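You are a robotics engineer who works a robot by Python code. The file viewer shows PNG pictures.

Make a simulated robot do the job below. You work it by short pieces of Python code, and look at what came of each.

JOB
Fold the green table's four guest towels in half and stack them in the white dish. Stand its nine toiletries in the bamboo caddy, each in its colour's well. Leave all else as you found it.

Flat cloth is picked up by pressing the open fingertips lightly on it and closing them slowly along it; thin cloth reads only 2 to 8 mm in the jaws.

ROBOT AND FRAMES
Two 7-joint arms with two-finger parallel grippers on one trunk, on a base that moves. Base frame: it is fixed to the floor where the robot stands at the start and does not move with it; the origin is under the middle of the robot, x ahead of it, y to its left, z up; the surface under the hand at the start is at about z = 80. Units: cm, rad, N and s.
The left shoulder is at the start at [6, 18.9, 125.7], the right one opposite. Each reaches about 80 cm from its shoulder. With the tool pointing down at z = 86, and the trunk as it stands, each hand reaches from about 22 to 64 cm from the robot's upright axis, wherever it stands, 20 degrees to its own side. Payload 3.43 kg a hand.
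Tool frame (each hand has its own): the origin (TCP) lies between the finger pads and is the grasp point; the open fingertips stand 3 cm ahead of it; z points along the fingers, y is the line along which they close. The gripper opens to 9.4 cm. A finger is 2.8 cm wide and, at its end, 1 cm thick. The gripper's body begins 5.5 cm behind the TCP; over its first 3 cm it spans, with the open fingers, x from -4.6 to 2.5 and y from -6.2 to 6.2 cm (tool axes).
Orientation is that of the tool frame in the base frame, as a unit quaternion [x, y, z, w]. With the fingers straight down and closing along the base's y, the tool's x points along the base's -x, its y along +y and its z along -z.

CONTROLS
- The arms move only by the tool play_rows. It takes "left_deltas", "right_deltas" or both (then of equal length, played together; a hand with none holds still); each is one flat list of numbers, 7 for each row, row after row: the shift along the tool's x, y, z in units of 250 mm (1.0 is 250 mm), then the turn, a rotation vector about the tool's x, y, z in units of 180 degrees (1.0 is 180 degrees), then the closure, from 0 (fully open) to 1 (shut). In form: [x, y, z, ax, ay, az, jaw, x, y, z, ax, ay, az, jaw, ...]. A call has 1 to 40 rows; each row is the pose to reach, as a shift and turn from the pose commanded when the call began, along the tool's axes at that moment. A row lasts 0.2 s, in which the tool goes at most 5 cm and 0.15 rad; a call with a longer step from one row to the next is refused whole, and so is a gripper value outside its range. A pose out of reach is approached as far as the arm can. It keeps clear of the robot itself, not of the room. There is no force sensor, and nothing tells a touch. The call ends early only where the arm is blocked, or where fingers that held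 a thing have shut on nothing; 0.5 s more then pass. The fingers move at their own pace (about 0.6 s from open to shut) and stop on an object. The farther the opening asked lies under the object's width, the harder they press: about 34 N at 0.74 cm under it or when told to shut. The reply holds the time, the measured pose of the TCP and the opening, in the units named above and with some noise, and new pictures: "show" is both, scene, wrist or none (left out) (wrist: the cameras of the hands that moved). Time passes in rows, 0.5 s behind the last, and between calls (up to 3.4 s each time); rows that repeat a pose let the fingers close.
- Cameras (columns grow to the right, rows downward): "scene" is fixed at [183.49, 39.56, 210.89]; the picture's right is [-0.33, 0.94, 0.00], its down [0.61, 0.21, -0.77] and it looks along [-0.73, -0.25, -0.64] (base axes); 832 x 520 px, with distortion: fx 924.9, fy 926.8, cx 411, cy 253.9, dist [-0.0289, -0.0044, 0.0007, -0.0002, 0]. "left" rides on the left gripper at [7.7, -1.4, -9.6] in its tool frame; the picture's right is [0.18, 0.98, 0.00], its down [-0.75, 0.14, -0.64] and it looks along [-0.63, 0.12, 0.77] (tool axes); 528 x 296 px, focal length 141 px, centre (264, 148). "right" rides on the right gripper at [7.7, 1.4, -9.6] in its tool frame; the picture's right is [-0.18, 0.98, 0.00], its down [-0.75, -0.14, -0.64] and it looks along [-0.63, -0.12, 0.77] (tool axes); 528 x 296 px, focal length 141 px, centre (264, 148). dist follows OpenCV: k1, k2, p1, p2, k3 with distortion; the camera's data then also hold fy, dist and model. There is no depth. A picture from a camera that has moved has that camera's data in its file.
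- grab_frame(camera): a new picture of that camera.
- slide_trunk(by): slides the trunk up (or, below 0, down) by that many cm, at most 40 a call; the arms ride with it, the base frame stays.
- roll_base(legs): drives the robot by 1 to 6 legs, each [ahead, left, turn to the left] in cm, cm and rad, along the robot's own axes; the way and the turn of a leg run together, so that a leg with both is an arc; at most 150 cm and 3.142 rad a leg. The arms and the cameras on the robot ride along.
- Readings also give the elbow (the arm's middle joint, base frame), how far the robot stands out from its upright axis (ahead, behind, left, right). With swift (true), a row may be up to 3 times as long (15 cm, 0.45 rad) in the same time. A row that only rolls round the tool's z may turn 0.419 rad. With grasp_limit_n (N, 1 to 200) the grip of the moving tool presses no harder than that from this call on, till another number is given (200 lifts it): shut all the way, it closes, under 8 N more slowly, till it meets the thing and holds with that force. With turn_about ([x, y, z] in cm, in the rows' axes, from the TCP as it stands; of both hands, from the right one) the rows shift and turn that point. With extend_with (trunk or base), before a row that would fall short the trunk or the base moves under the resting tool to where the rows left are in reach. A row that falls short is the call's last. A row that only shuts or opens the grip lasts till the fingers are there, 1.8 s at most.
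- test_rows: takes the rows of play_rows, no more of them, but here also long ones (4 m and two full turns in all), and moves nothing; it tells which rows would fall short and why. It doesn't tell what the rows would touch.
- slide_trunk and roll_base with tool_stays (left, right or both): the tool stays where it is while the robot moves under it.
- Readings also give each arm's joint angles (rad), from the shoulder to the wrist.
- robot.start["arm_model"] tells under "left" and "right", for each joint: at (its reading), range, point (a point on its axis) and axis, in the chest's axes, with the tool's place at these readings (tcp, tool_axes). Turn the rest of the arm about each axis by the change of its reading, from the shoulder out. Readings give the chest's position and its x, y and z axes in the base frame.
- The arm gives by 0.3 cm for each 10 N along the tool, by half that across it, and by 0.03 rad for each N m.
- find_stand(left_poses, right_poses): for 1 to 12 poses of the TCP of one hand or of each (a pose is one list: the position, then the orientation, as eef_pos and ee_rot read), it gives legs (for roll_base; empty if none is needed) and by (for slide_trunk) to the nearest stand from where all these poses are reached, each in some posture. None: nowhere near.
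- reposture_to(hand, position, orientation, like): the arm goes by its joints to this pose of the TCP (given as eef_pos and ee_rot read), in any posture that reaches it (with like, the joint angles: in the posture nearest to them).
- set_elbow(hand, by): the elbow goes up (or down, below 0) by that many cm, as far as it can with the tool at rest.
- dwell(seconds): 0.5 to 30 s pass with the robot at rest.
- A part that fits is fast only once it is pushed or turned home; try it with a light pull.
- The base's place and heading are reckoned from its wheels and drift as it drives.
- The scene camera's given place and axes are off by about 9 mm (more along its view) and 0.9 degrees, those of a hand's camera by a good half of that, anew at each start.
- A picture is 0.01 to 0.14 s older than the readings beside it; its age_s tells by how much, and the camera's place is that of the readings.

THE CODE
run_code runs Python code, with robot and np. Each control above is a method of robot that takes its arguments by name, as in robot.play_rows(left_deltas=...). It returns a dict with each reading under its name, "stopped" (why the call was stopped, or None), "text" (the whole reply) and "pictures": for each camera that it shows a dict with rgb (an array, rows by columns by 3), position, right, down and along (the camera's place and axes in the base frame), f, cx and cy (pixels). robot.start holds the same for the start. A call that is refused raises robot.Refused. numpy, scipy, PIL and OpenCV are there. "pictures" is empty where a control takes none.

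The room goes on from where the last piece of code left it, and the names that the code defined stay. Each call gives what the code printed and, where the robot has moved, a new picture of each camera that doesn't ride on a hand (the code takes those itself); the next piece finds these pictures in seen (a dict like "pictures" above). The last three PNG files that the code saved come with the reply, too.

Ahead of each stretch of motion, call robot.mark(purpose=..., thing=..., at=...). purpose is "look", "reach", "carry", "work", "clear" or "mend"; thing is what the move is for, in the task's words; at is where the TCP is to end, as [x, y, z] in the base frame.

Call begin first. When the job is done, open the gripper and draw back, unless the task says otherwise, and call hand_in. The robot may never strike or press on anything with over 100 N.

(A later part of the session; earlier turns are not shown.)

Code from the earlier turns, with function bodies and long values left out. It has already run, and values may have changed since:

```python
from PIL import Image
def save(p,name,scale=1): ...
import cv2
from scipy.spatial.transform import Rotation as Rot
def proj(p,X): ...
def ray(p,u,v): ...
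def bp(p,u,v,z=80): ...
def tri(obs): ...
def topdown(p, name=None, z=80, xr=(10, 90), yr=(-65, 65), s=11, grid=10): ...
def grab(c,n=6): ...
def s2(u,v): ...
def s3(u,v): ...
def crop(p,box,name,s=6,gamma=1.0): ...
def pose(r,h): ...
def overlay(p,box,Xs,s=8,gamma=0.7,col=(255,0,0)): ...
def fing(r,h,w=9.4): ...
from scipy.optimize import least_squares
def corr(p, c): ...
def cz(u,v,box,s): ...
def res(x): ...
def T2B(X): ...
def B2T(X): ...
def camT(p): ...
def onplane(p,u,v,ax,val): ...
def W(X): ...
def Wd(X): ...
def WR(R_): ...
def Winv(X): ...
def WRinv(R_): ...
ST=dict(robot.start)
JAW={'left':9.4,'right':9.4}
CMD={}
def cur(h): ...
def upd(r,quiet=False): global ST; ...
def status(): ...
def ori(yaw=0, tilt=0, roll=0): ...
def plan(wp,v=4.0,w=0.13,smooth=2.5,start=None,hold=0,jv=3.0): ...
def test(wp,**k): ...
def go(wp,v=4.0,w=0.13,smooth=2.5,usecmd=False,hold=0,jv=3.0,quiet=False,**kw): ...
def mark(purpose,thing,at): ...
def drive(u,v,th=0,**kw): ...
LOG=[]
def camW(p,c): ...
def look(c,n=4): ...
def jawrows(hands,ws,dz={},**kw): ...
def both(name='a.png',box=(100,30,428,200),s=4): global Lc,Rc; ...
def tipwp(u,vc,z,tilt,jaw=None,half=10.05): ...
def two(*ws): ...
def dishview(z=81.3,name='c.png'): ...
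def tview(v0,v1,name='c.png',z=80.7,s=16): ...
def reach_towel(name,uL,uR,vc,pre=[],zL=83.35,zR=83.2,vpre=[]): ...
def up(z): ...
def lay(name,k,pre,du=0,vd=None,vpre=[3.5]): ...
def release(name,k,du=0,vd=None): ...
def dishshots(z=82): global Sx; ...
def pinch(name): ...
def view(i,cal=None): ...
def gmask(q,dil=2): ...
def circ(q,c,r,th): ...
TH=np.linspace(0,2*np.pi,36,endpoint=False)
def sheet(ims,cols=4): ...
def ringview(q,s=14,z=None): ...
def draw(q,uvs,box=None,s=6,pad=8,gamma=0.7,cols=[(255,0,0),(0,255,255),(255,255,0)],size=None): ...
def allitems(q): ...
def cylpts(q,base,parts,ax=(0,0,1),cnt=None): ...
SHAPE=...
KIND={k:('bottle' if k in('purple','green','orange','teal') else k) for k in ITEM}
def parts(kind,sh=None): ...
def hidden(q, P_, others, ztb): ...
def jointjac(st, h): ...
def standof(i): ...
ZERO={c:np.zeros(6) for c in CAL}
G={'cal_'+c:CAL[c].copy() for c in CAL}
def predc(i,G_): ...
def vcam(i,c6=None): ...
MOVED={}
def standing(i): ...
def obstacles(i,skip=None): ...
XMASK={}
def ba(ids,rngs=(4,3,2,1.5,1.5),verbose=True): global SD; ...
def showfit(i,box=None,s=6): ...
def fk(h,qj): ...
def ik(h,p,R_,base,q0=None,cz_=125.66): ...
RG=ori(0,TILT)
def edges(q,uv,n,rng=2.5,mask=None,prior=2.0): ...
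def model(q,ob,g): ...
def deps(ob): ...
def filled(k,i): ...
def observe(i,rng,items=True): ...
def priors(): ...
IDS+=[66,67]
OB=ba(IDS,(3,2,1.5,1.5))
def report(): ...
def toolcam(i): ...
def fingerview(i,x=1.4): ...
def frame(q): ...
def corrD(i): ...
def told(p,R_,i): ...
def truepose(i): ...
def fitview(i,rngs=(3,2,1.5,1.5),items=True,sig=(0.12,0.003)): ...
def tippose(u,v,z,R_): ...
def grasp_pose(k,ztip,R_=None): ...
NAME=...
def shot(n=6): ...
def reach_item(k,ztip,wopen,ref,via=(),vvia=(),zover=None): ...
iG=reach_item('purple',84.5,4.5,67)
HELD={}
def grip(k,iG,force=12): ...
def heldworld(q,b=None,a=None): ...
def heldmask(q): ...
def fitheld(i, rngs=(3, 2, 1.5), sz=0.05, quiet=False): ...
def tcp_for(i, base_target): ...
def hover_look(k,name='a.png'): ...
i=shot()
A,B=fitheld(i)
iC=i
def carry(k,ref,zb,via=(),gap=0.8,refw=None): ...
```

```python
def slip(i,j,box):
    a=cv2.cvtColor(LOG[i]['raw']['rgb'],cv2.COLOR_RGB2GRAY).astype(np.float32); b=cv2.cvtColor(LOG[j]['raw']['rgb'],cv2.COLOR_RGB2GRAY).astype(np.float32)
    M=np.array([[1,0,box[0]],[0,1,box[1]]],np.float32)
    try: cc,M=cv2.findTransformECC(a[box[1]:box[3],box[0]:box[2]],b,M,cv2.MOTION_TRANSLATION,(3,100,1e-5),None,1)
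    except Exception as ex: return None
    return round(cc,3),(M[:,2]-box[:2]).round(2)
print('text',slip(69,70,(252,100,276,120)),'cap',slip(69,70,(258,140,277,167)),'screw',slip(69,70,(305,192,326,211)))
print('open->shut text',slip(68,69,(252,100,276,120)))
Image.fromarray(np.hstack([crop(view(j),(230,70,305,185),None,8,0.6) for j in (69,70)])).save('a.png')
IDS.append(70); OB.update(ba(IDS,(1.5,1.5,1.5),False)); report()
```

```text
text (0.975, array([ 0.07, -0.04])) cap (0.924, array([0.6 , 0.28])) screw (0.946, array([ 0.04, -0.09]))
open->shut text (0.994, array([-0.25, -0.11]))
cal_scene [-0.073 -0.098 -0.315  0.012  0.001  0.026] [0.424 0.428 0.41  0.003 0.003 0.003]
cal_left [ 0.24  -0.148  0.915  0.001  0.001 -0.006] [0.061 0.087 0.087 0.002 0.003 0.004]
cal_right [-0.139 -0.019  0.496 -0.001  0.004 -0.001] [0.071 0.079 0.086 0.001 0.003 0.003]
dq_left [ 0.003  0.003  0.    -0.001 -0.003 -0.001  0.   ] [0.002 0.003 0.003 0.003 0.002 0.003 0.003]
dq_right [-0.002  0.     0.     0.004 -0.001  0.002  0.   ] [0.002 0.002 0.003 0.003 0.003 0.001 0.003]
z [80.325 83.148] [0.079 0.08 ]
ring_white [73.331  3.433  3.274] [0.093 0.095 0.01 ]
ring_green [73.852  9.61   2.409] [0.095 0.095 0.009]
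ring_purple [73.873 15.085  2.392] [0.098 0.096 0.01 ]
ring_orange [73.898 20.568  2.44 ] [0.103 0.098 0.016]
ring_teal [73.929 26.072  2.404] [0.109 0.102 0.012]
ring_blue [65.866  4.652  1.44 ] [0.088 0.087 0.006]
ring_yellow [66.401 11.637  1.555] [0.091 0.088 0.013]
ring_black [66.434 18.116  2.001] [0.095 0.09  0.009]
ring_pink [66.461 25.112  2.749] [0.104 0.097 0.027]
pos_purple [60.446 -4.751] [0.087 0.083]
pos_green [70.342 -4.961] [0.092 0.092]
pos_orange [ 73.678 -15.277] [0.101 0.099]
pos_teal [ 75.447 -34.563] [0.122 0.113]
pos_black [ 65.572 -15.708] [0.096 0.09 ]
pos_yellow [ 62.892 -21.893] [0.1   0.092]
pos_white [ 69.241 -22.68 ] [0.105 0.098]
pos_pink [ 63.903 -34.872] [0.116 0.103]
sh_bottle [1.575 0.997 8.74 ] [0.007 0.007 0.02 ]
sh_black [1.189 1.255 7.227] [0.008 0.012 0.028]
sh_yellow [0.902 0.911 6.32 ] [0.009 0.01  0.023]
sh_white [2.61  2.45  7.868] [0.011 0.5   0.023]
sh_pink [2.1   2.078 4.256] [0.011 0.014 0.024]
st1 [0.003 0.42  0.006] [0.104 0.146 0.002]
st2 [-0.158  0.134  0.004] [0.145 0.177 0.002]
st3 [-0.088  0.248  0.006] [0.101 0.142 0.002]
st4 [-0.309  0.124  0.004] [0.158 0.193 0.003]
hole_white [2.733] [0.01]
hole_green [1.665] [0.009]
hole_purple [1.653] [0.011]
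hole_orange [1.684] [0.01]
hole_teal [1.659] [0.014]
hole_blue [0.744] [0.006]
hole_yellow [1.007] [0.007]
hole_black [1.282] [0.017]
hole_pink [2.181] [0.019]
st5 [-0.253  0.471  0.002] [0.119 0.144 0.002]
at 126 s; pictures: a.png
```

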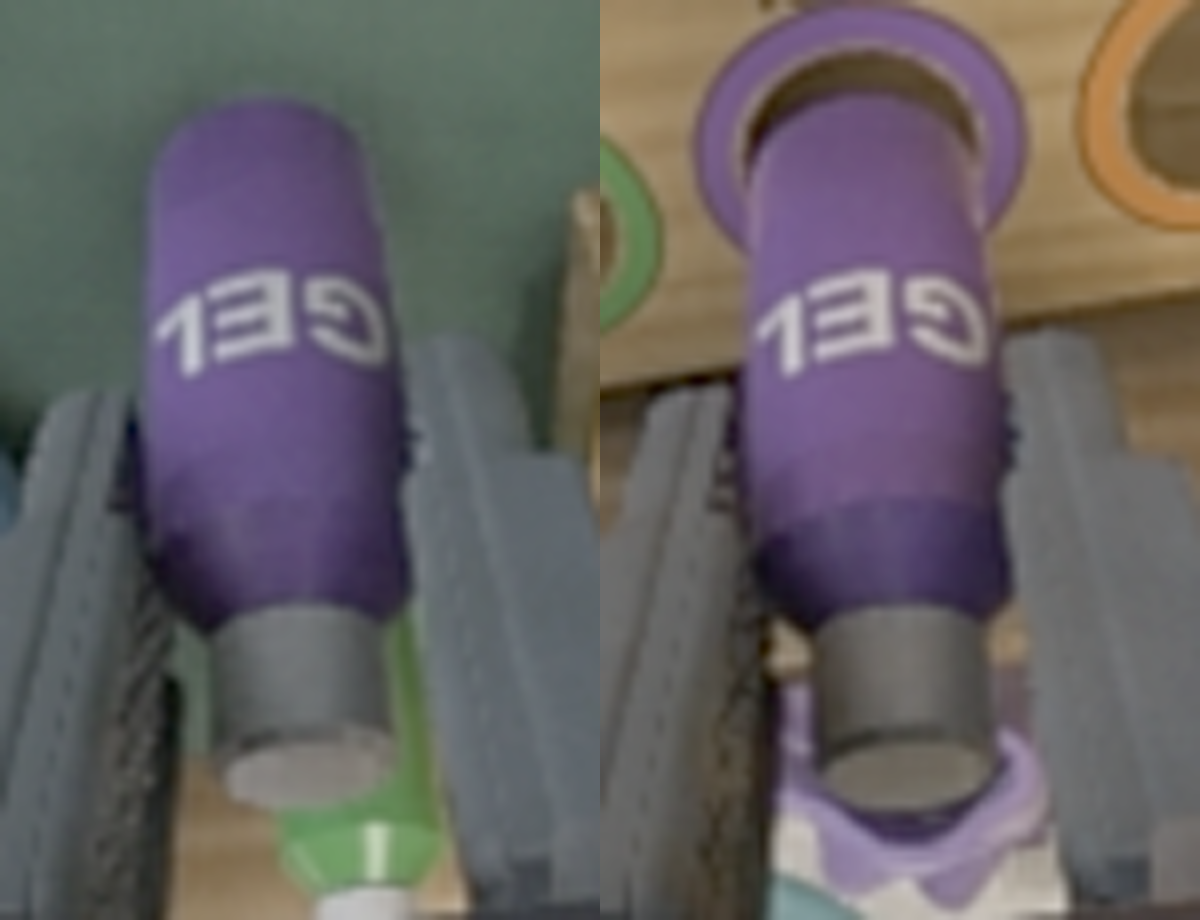

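```python
def reheld():
    q=vcam(HELD['iG']); F=frame(q); k=HELD['k']
    HELD['b0']=F.inv().apply([*G['pos_'+k],G['z'][0]]-q['position']); HELD['a0']=F.inv().apply([0,0,1.])
reheld(); fitheld(70,sz=0.02); q=vcam(70); print(heldworld(q)[0]-[*G['ring_purple'][:2],G['z'][1]], heldworld(q,HELD['b0'],HELD['a0'])[0]-[*G['ring_purple'][:2],G['z'][1]])
ims=[]
for i,k in((70,'orange'),(70,'green'),(52,'white'),(52,'green')):
    q=vcam(i); c=G['ring_'+k]; th=np.linspace(-2.0,2.0,9)
    cs=[circ(q,[c[0],c[1],G['z'][1]-d],G['hole_'+k][0],th)[0] for d in(2.0,2.4,2.8)]
    ctr=proj(q,[c[0],c[1],G['z'][1]]).round().astype(int); hw=24 if k!='white' else 32
    ims.append(draw(q,cs,(ctr[0]-hw,max(ctr[1]-hw,0),ctr[0]+hw,ctr[1]+hw),11 if k!='white' else 9,gamma=0.5))
Image.fromarray(sheet(ims,2)).save('a.png')
```

```text
held shift/lean [-0.072 -0.001 -0.001  0.034 -0.005] n {np.str_('t1'): (11, -0.05), np.str_('s0'): (8, -0.25), np.str_('b0'): (11, -0.01), np.str_('s1'): (8, 0.2)}
[-0.03  -0.016  0.727] [ 0.041 -0.015  0.727]
at 126 s; pictures: a.png
```

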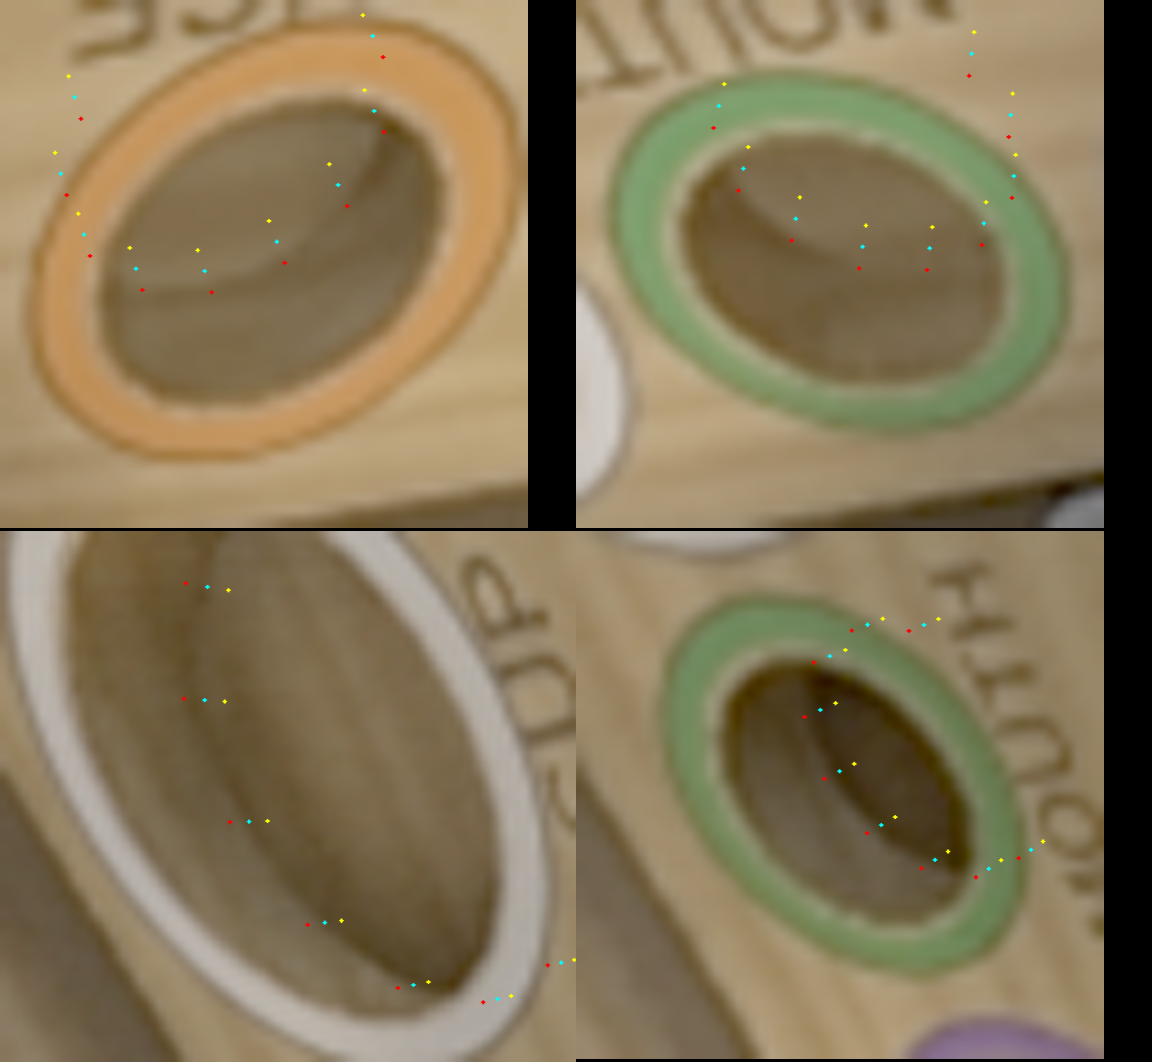

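```python
def insert(k,e,depth=2.25,first=0.5,tol=0.17):
    p0,R0=CMD['right']; m0=cur('right')[0]
    d=np.array([-e[0],-e[1],0]); mark('carry',NAME[k],p0+d-[0,0,e[2]+depth])
    wp=([(p0+d,R0,None)] if np.linalg.norm(d)>0.03 else [])+[(p0+d-[0,0,e[2]+first],R0,None)]
    go({'right':wp},v=([0.3] if len(wp)>1 else [])+[0.6],smooth=1,usecmd=True,quiet=True)
    lag=cur('right')[0]-(m0+d-[0,0,e[2]+first]); print('lag 1',lag)
    if lag[2]>tol or ST['stopped']: return False
    go({'right':[(p0+d-[0,0,e[2]+depth],R0,None)]},v=0.8,smooth=1,usecmd=True,quiet=True)
    lag=cur('right')[0]-(m0+d-[0,0,e[2]+depth]); print('lag 2',lag)
    return lag[2]<0.35 and not ST['stopped']
ok=insert('purple',np.array([0.0,-0.015,0.73])); print(ok)
iI,e=hover_look('purple')
```

```text
lag 1 [-0.022 -0.013 -0.04 ]
lag 2 [-0.058 -0.058  0.24 ]
True
view 71 [-0.067 -0.082 -0.033 -0.001  0.001  0.001]
held shift/lean [ 0.199 -0.121 -0.062 -0.015  0.014] n {np.str_('t1'): (11, 0.03), np.str_('s0'): (8, -0.22), np.str_('b0'): (10, 0.05), np.str_('s1'): (8, 0.19)}
base - well [ 0.212 -0.186 -2.07 ] axis [-0.019  0.012  1.   ]
at 128 s; pictures: scene, a.png
```

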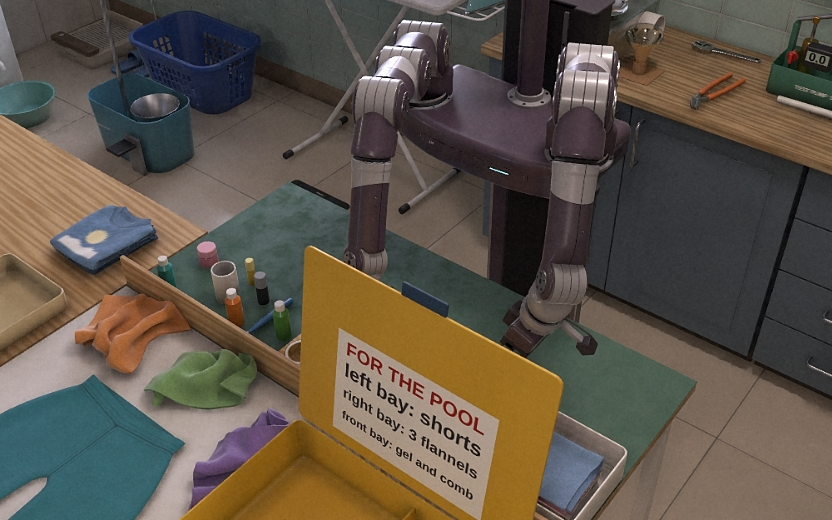

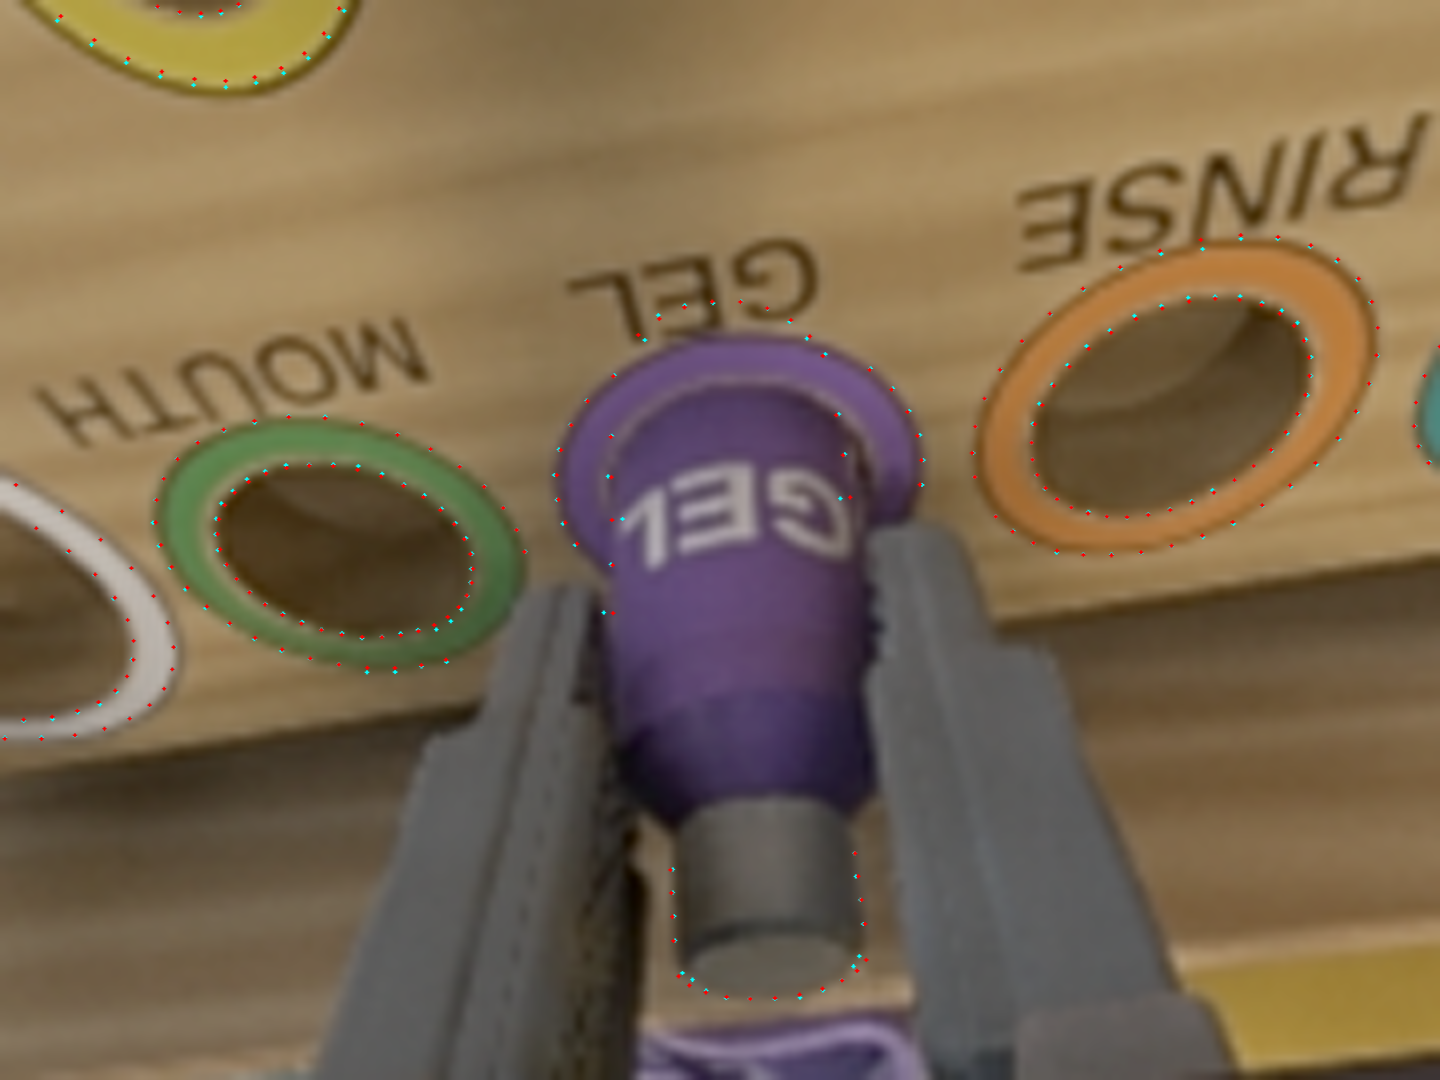

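```python
def go2(wp,pre=None,dry=False,**k):
    o,e,_=plan(wp,k.get('v',4),k.get('w',0.13),k.get('smooth',2.5),{h:CMD[h] for h in wp} if k.get('usecmd') else None,0,k.get('jv',3.0))
    if pre is not None: o['right_deltas']=[0,0,0,0,0,0,1-pre/9.4]+o['right_deltas']
    t=robot.test_rows(**o)
    if 'every row is in reach' not in t['text'] or dry: print(len(o['right_deltas'])//7,t['text']); return None
    r=robot.play_rows(**o)
    for h in wp: CMD[h]=(e[h][0],e[h][1]); JAW[h]=e[h][2]
    upd(r); return r
def next_item(prev,wrel,zclear,k,ztip,wopen,refw,refk,zover=None,via=()):
    # let go of prev, rise, cross and come down round k
    MOVED[prev]=(MOVED[prev][0],len(LOG)); JAW['right']=wrel
    t,R_=truepose(refw); zt=(t+R_.apply([0,0,3]))[2]
    mark('clear',NAME[prev],t+[0,0,zclear-zt])
    p=grasp_pose(k,ztip); H=SHAPE[KIND[k]][2]+G['z'][0]; dz=(zover or max(H+1.5,zclear))-ztip
    wp=[(*told(t+[0,0,1.0],RG,refw),wrel),(*told(t+[-0.3,0,zclear-zt+0.6],RG,refw),wrel)]
    r=go2({'right':wp},pre=wrel,v=[1.5,3],smooth=1.5)
    if r is None or r['stopped']: return None
    mark('reach',NAME[k],p)
    pts=list(via)+[p+[-0.1*dz,0,dz+0.6],p+[0,0,1.0],p]
    r=go2({'right':[(*told(a,RG,refk),wopen) for a in pts]},v=[4]*len(via)+[4,2.5,1.0],smooth=2.5)
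    if r is None or r['stopped']: return None
    return at_item(k,ztip)
def at_item(k,ztip):
    i=shot(); print('view',i,fitview(i)); IDS.append(i); OB.update(ba(IDS,(1.5,1.5),False)); t,R_=truepose(i)
    print('item in tool',R_.inv().apply([*G['pos_'+k],ztip+1.1]-t),'z',G['z'])
    Image.fromarray(showfit(i,(120,20,470,200),4)).save('a.png'); return i
G['ring_yellow'][2]=1.69; G['ring_pink'][2]=2.88
IDS.append(71); MOVED['purple']=(69,71)
OB.update(ba(IDS,(1.5,1.5),False)); print(G['ring_yellow'],G['ring_pink'],G['z'])
iG=next_item('purple',3.9,91,'green',84.5,4.5,71,68)
```

```text
[66.409 11.652  1.715] [66.495 25.113  2.865] [80.324 83.149]
left [ 64.01  44.71 100.99] x [ 0.007  0.94  -0.342] z [ 0.002 -0.342 -0.94 ] w 9.4 q [0.456, 0.707, 0.412, 1.461, 0.457, 0.771, -2.4]
right [73.48 14.46 94.31] x [-0.939  0.003 -0.345] z [ 0.345 -0.006 -0.939] w 3.92 q [-0.443, 1.23, -0.201, 1.637, 2.354, -0.218, -1.941]
base [18.93 13.39] 0.0093 chest z 125.58 t 129.9
left [ 63.99  44.66 101.01] x [ 0.007  0.94  -0.342] z [ 0.002 -0.342 -0.94 ] w 9.4 q [0.456, 0.71, 0.414, 1.459, 0.457, 0.771, -2.402]
right [70.19 -5.7  87.4 ] x [-0.936  0.005 -0.352] z [ 0.352  0.001 -0.936] w 4.52 q [0.014, 0.705, 1.108, 0.958, 0.473, 0.01, -0.478]
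base [18.93 13.39] 0.0093 chest z 125.69 t 133.0
view 72 [ 0.014 -0.02   0.007  0.002 -0.001 -0.   ]
item in tool [0.021 0.071 1.757] z [80.319 83.15 ]
at 133 s; pictures: scene, a.png
```

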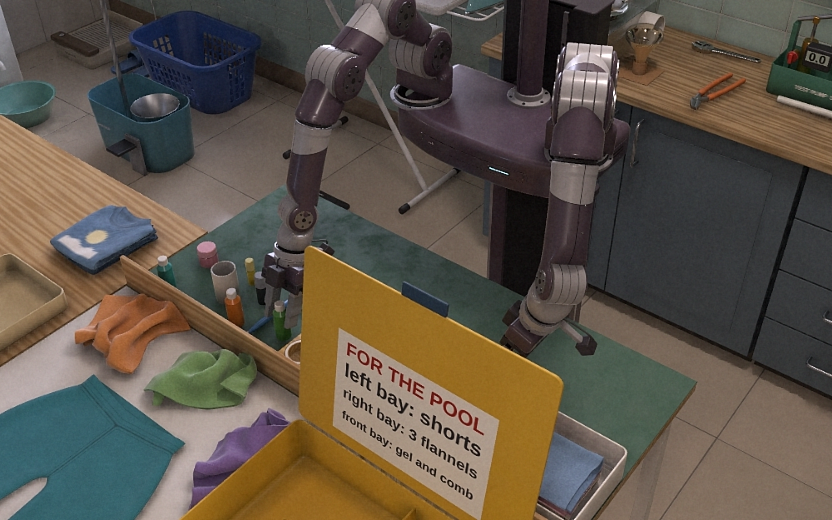

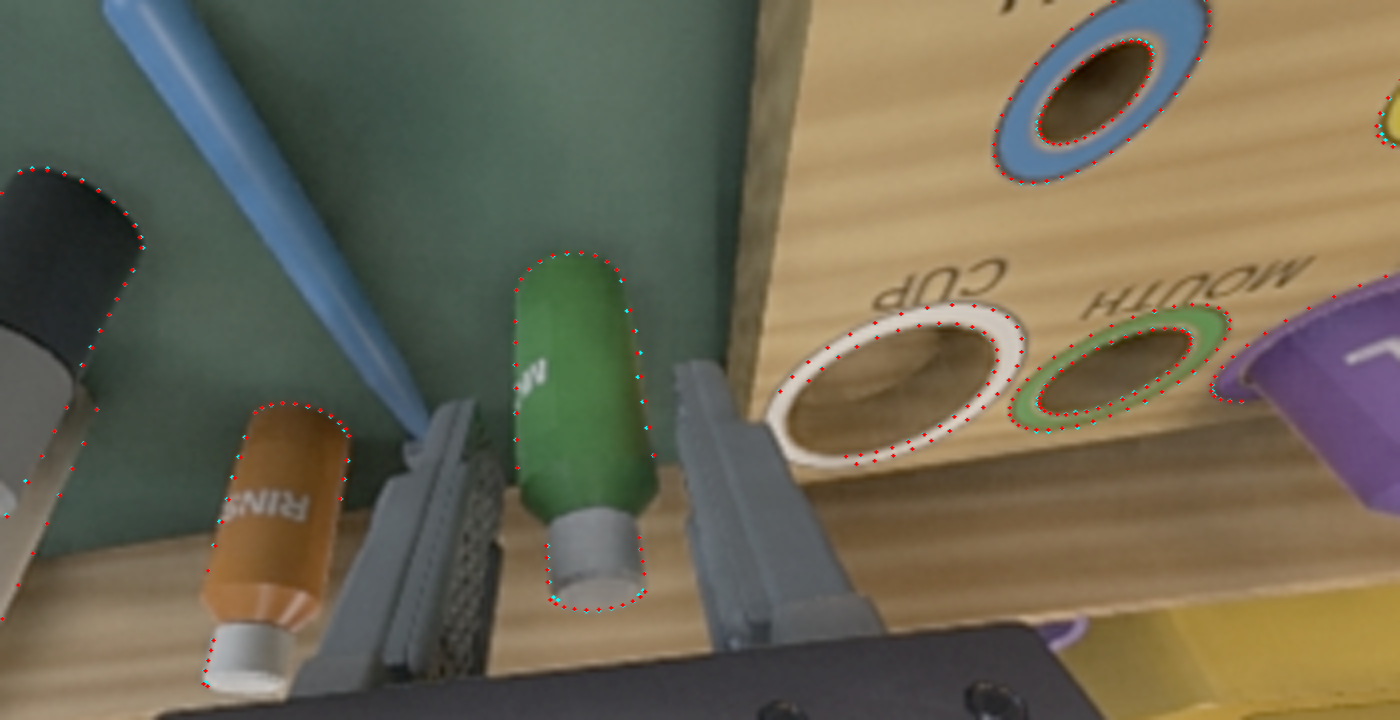

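```python
def fitheld(i,rngs=(2,1.5),sz=0.02,quiet=False,su=0.08,sl=0.008):
    q=vcam(i); F=frame(q); b0,a0=heldworld(q,HELD['b0'],HELD['a0']); pa=parts(KIND[HELD['k']]); m=gmask(view(i),1); x=HELD.get('x',np.zeros(5)).copy()
    mk=lambda x: cylpts(q,b0+x[:3],pa,a0+[x[3],x[4],0])
    for rng in rngs:
        uv,n,tag,P_=mk(x); off,bb,ok=edges(q,uv,n,rng,m,prior=rng*0.7); pt=uv+off[:,None]*n; wt=np.minimum(bb/12,1)*np.where(np.char.startswith(tag,'t'),0.3,1)
        ok&=P_[:,2]>G['z'][1]-0.2 if np.linalg.norm(b0[:2]-G['ring_'+HELD['k']][:2])<1 else True
        def f(x):
            r=(np.sum((mk(x)[0]-pt)*n,1)*wt/0.6)[ok]; r=np.sign(r)*np.sqrt(2*(0.5*rng)**2*(np.sqrt(1+(r/(0.5*rng))**2)-1))
            return np.r_[r,x/[su,.2,sz,sl,.01]]
        x=least_squares(f,x).x
    uv2=mk(x)[0]; rr=np.sum((uv2-pt)*n,1)
    if not quiet: print('held shift/lean',x,{str(t):(int((ok&(tag==t)).sum()),round(float(np.median(rr[ok&(tag==t)])),2)) for t in sorted(set(tag)) if (ok&(tag==t)).any()})
    a=a0+[x[3],x[4],0]; HELD.update(x=x,b=F.inv().apply(b0+x[:3]-q['position']),a=F.inv().apply(a/np.linalg.norm(a)))
    return uv2[ok],pt[ok]
def take(k,iG,zb,refw,via=(),force=12,gap=0.8):
    global iC
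    HELD.clear(); grip(k,iG,force)
    iC=shot(); fitview(iC); fitheld(iC)
    if ST['right_gripper_width']<2*SHAPE[KIND[k]][0]-0.4: print('no hold'); return None,None
    i,e=carry(k,iC,zb,via,gap,refw)
    b=proj(vcam(iC),heldworld(vcam(iC))[0]).round().astype(int)
    Image.fromarray(np.hstack([crop(view(j),(b[0]-40,max(b[1]-30,0),b[0]+45,b[1]+90),None,7,0.6) for j in (iC,i)])).save('b.png')
    return i,e
iH,e=take('green',iG,86,70)
```

```text
width 3.11
held shift/lean [ 0.006 -0.067  0.     0.001  0.002] {'b0': (11, 0.04), 's0': (7, 0.17), 's1': (8, 0.12), 't1': (11, -0.16)}
left [ 64.    44.71 101.  ] x [ 0.007  0.94  -0.342] z [ 0.002 -0.342 -0.94 ] w 9.4 q [0.456, 0.709, 0.414, 1.459, 0.457, 0.77, -2.402]
right [73.68  9.05 90.99] x [-0.94  -0.004 -0.34 ] z [ 0.34   0.001 -0.94 ] w 3.11 q [-0.33, 1.295, -0.208, 1.684, 1.899, -0.119, -1.592]
base [18.93 13.39] 0.0093 chest z 125.66 t 137.7
view 74 [-0.017 -0.081 -0.016 -0.001  0.     0.   ]
held shift/lean [-0.011 -0.062 -0.003  0.002  0.002] {'b0': (11, -0.0), 's0': (7, 0.07), 's1': (8, 0.23), 't1': (11, 0.14)}
base - well [-0.114  0.051  0.748] axis [0.009 0.007 1.   ]
at 138 s; pictures: scene, a.png, b.png
```

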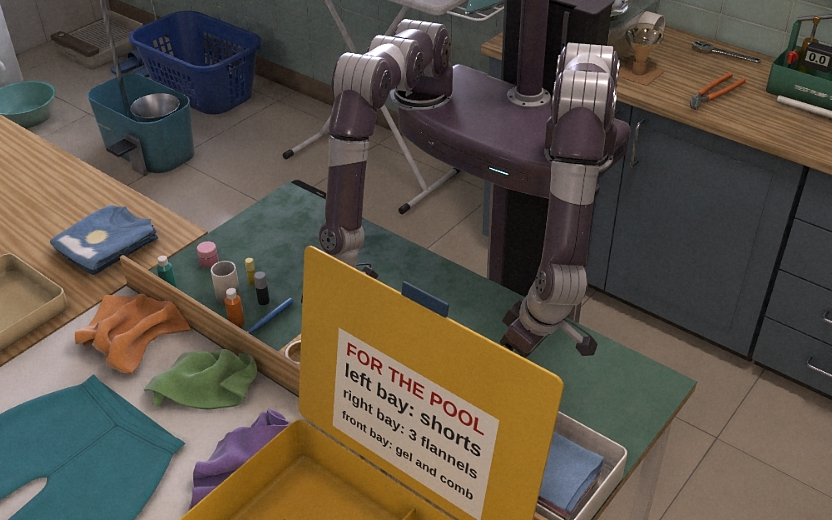

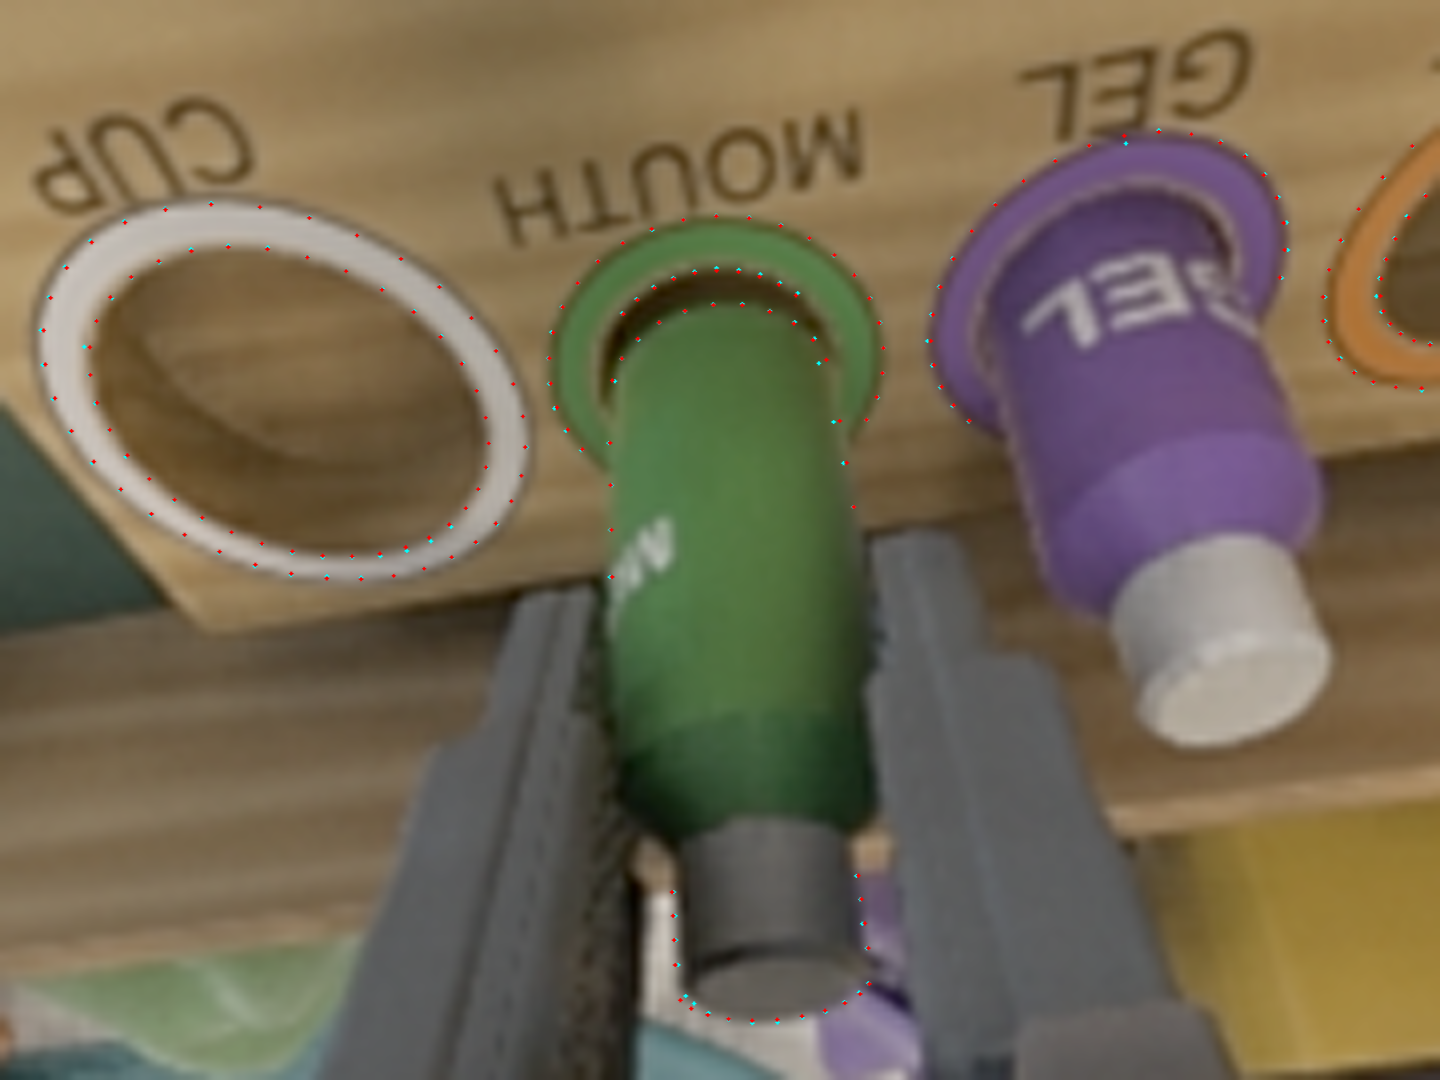

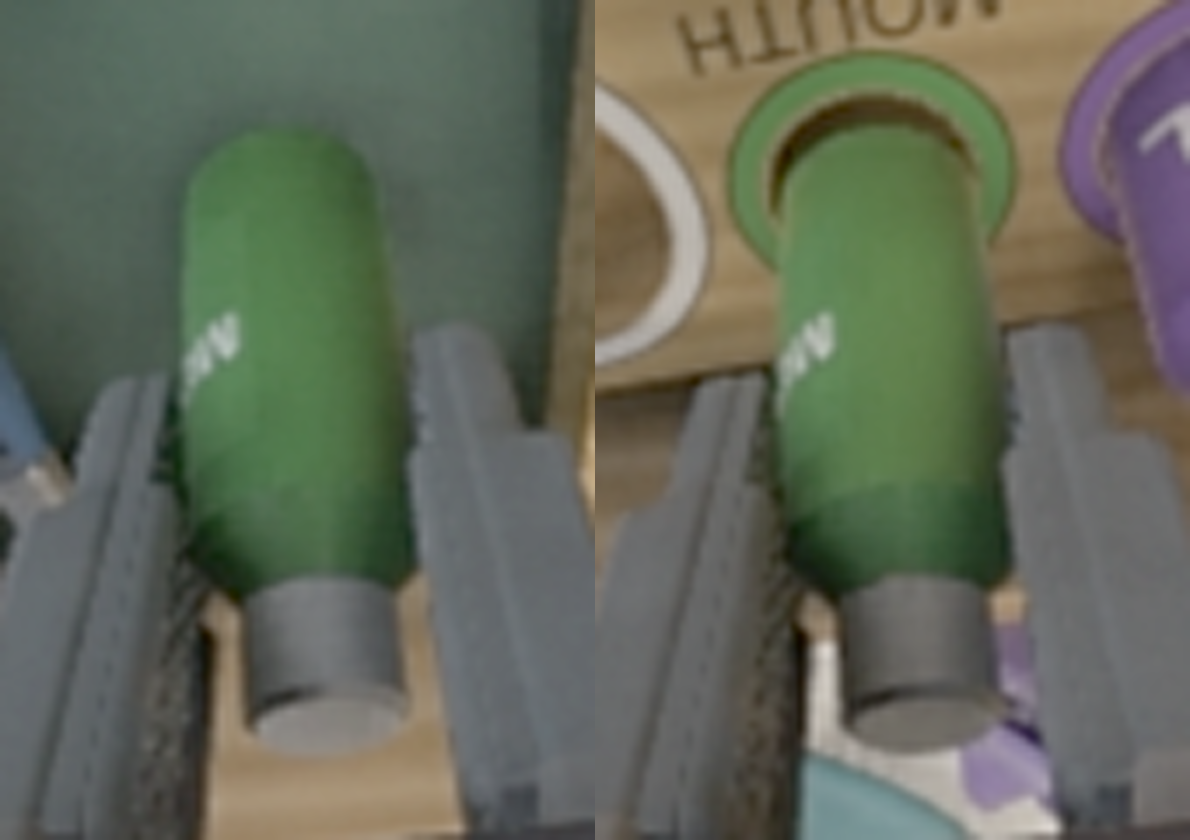

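```python
def seat(k,e,depth=2.1):
    ok=insert(k,e,depth); print(ok)
    i,e2=hover_look(k); return ok,i
ok,iI=seat('green',e)
```

```text
lag 1 [-0.017 -0.008 -0.052]
lag 2 [-0.029 -0.034  0.018]
True
view 75 [-0.032 -0.077 -0.013 -0.001  0.    -0.   ]
held shift/lean [ 0.015 -0.044 -0.     0.002 -0.002] {'s0': (3, -0.26), 's1': (8, 0.2), 't1': (11, 0.07)}
base - well [ 0.001 -0.028 -2.085] axis [0.008 0.004 1.   ]
at 140 s; pictures: scene, a.png
```

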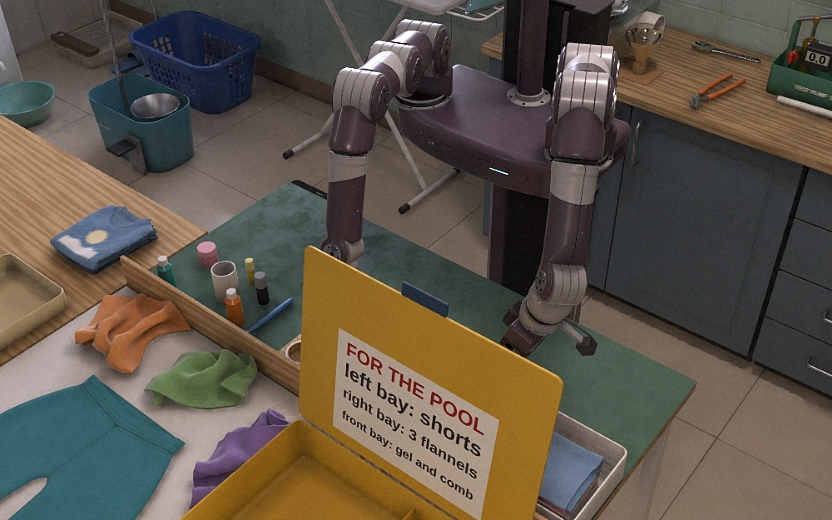

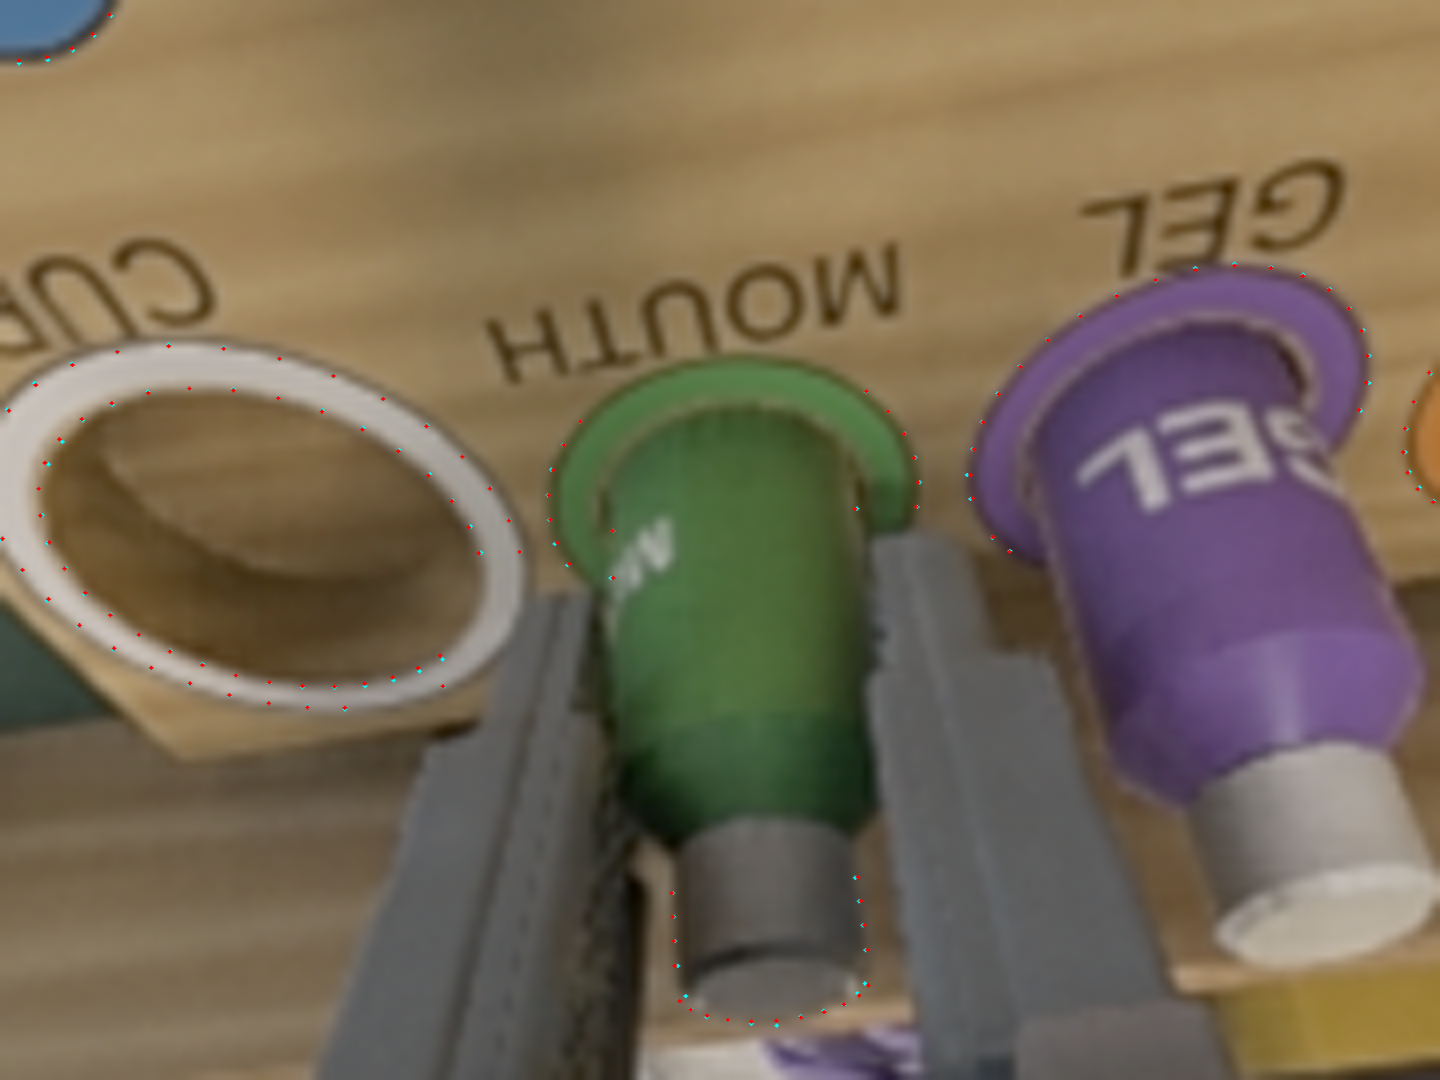

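```python
IDS+=[iH,iI]; MOVED['green']=(MOVED['green'][0],iI)
iG=next_item('green',3.8,91,'black',84.7,3.8,iI,72)
```

```text
left [ 64.01  44.71 100.99] x [ 0.007  0.94  -0.342] z [ 0.002 -0.342 -0.94 ] w 9.4 q [0.456, 0.71, 0.414, 1.459, 0.457, 0.771, -2.402]
right [73.45  8.92 94.54] x [-0.941  0.005 -0.339] z [ 0.339 -0.005 -0.941] w 3.82 q [-0.33, 1.194, -0.209, 1.749, 2.157, -0.14, -1.843]
base [18.93 13.39] 0.0093 chest z 125.66 t 141.3
left [ 64.01  44.63 101.03] x [ 0.007  0.94  -0.342] z [ 0.002 -0.342 -0.94 ] w 9.4 q [0.456, 0.703, 0.445, 1.433, 0.457, 0.77, -2.402]
right [ 65.17 -16.37  87.45] x [-0.937  0.006 -0.348] z [ 0.348 -0.002 -0.937] w 3.82 q [0.325, 1.185, 0.066, 1.876, -0.335, -0.342, 0.021]
base [18.93 13.39] 0.0093 chest z 126.03 t 144.5
view 76 [ 0.032 -0.018  0.011  0.    -0.    -0.   ]
item in tool [-0.182 -0.036  1.731] z [80.317 83.159]
at 144 s; pictures: scene, a.png
```

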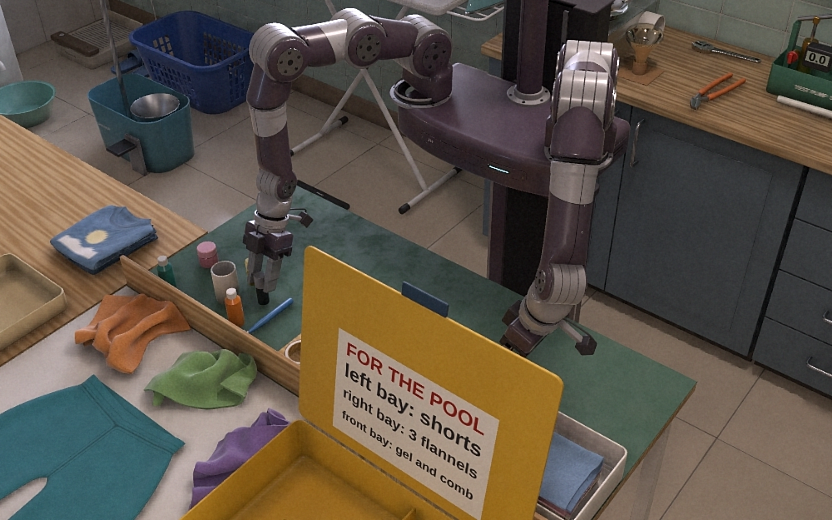

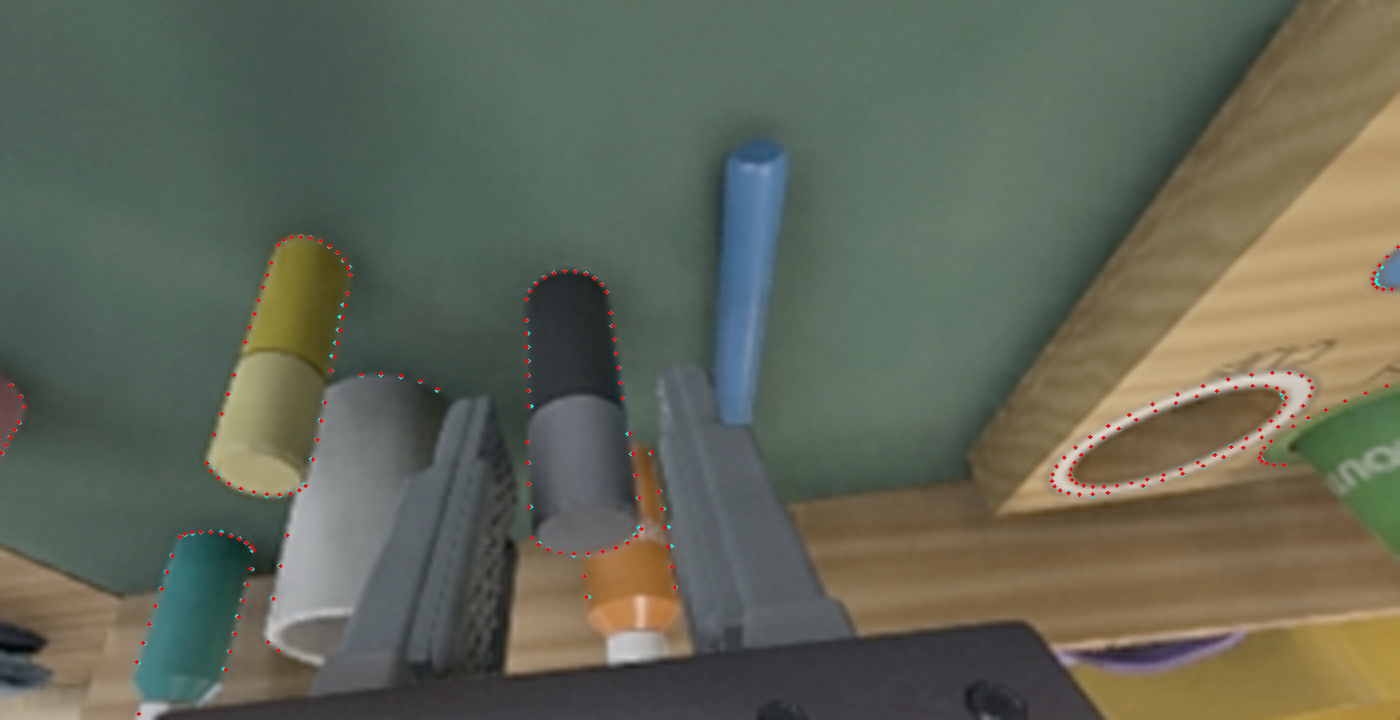

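```python
iH,e=take('black',iG,86,70)
```

```text
width 2.46
held shift/lean [-0.154  0.105 -0.009 -0.002  0.004] {'b0': (11, -0.11), 's0': (14, 0.13), 't1': (9, 0.36)}
left [ 64.03  44.74 101.  ] x [ 0.007  0.94  -0.342] z [ 0.002 -0.342 -0.94 ] w 9.4 q [0.454, 0.703, 0.445, 1.435, 0.457, 0.77, -2.402]
right [66.31 17.68 91.07] x [-0.94   0.007 -0.341] z [ 0.341 -0.005 -0.94 ] w 2.45 q [-0.59, 1.241, -0.157, 1.787, 1.454, -0.199, -0.881]
base [18.93 13.39] 0.0093 chest z 126.05 t 149.2
view 78 [-0.032  0.004  0.025  0.001 -0.001  0.   ]
held shift/lean [-0.12   0.089 -0.009 -0.001  0.005] {'b0': (10, -0.49), 's0': (12, 0.47), 't1': (8, 0.64)}
base - well [0.033 0.065 0.737] axis [0.004 0.011 1.   ]
at 149 s; pictures: scene, a.png, b.png
```

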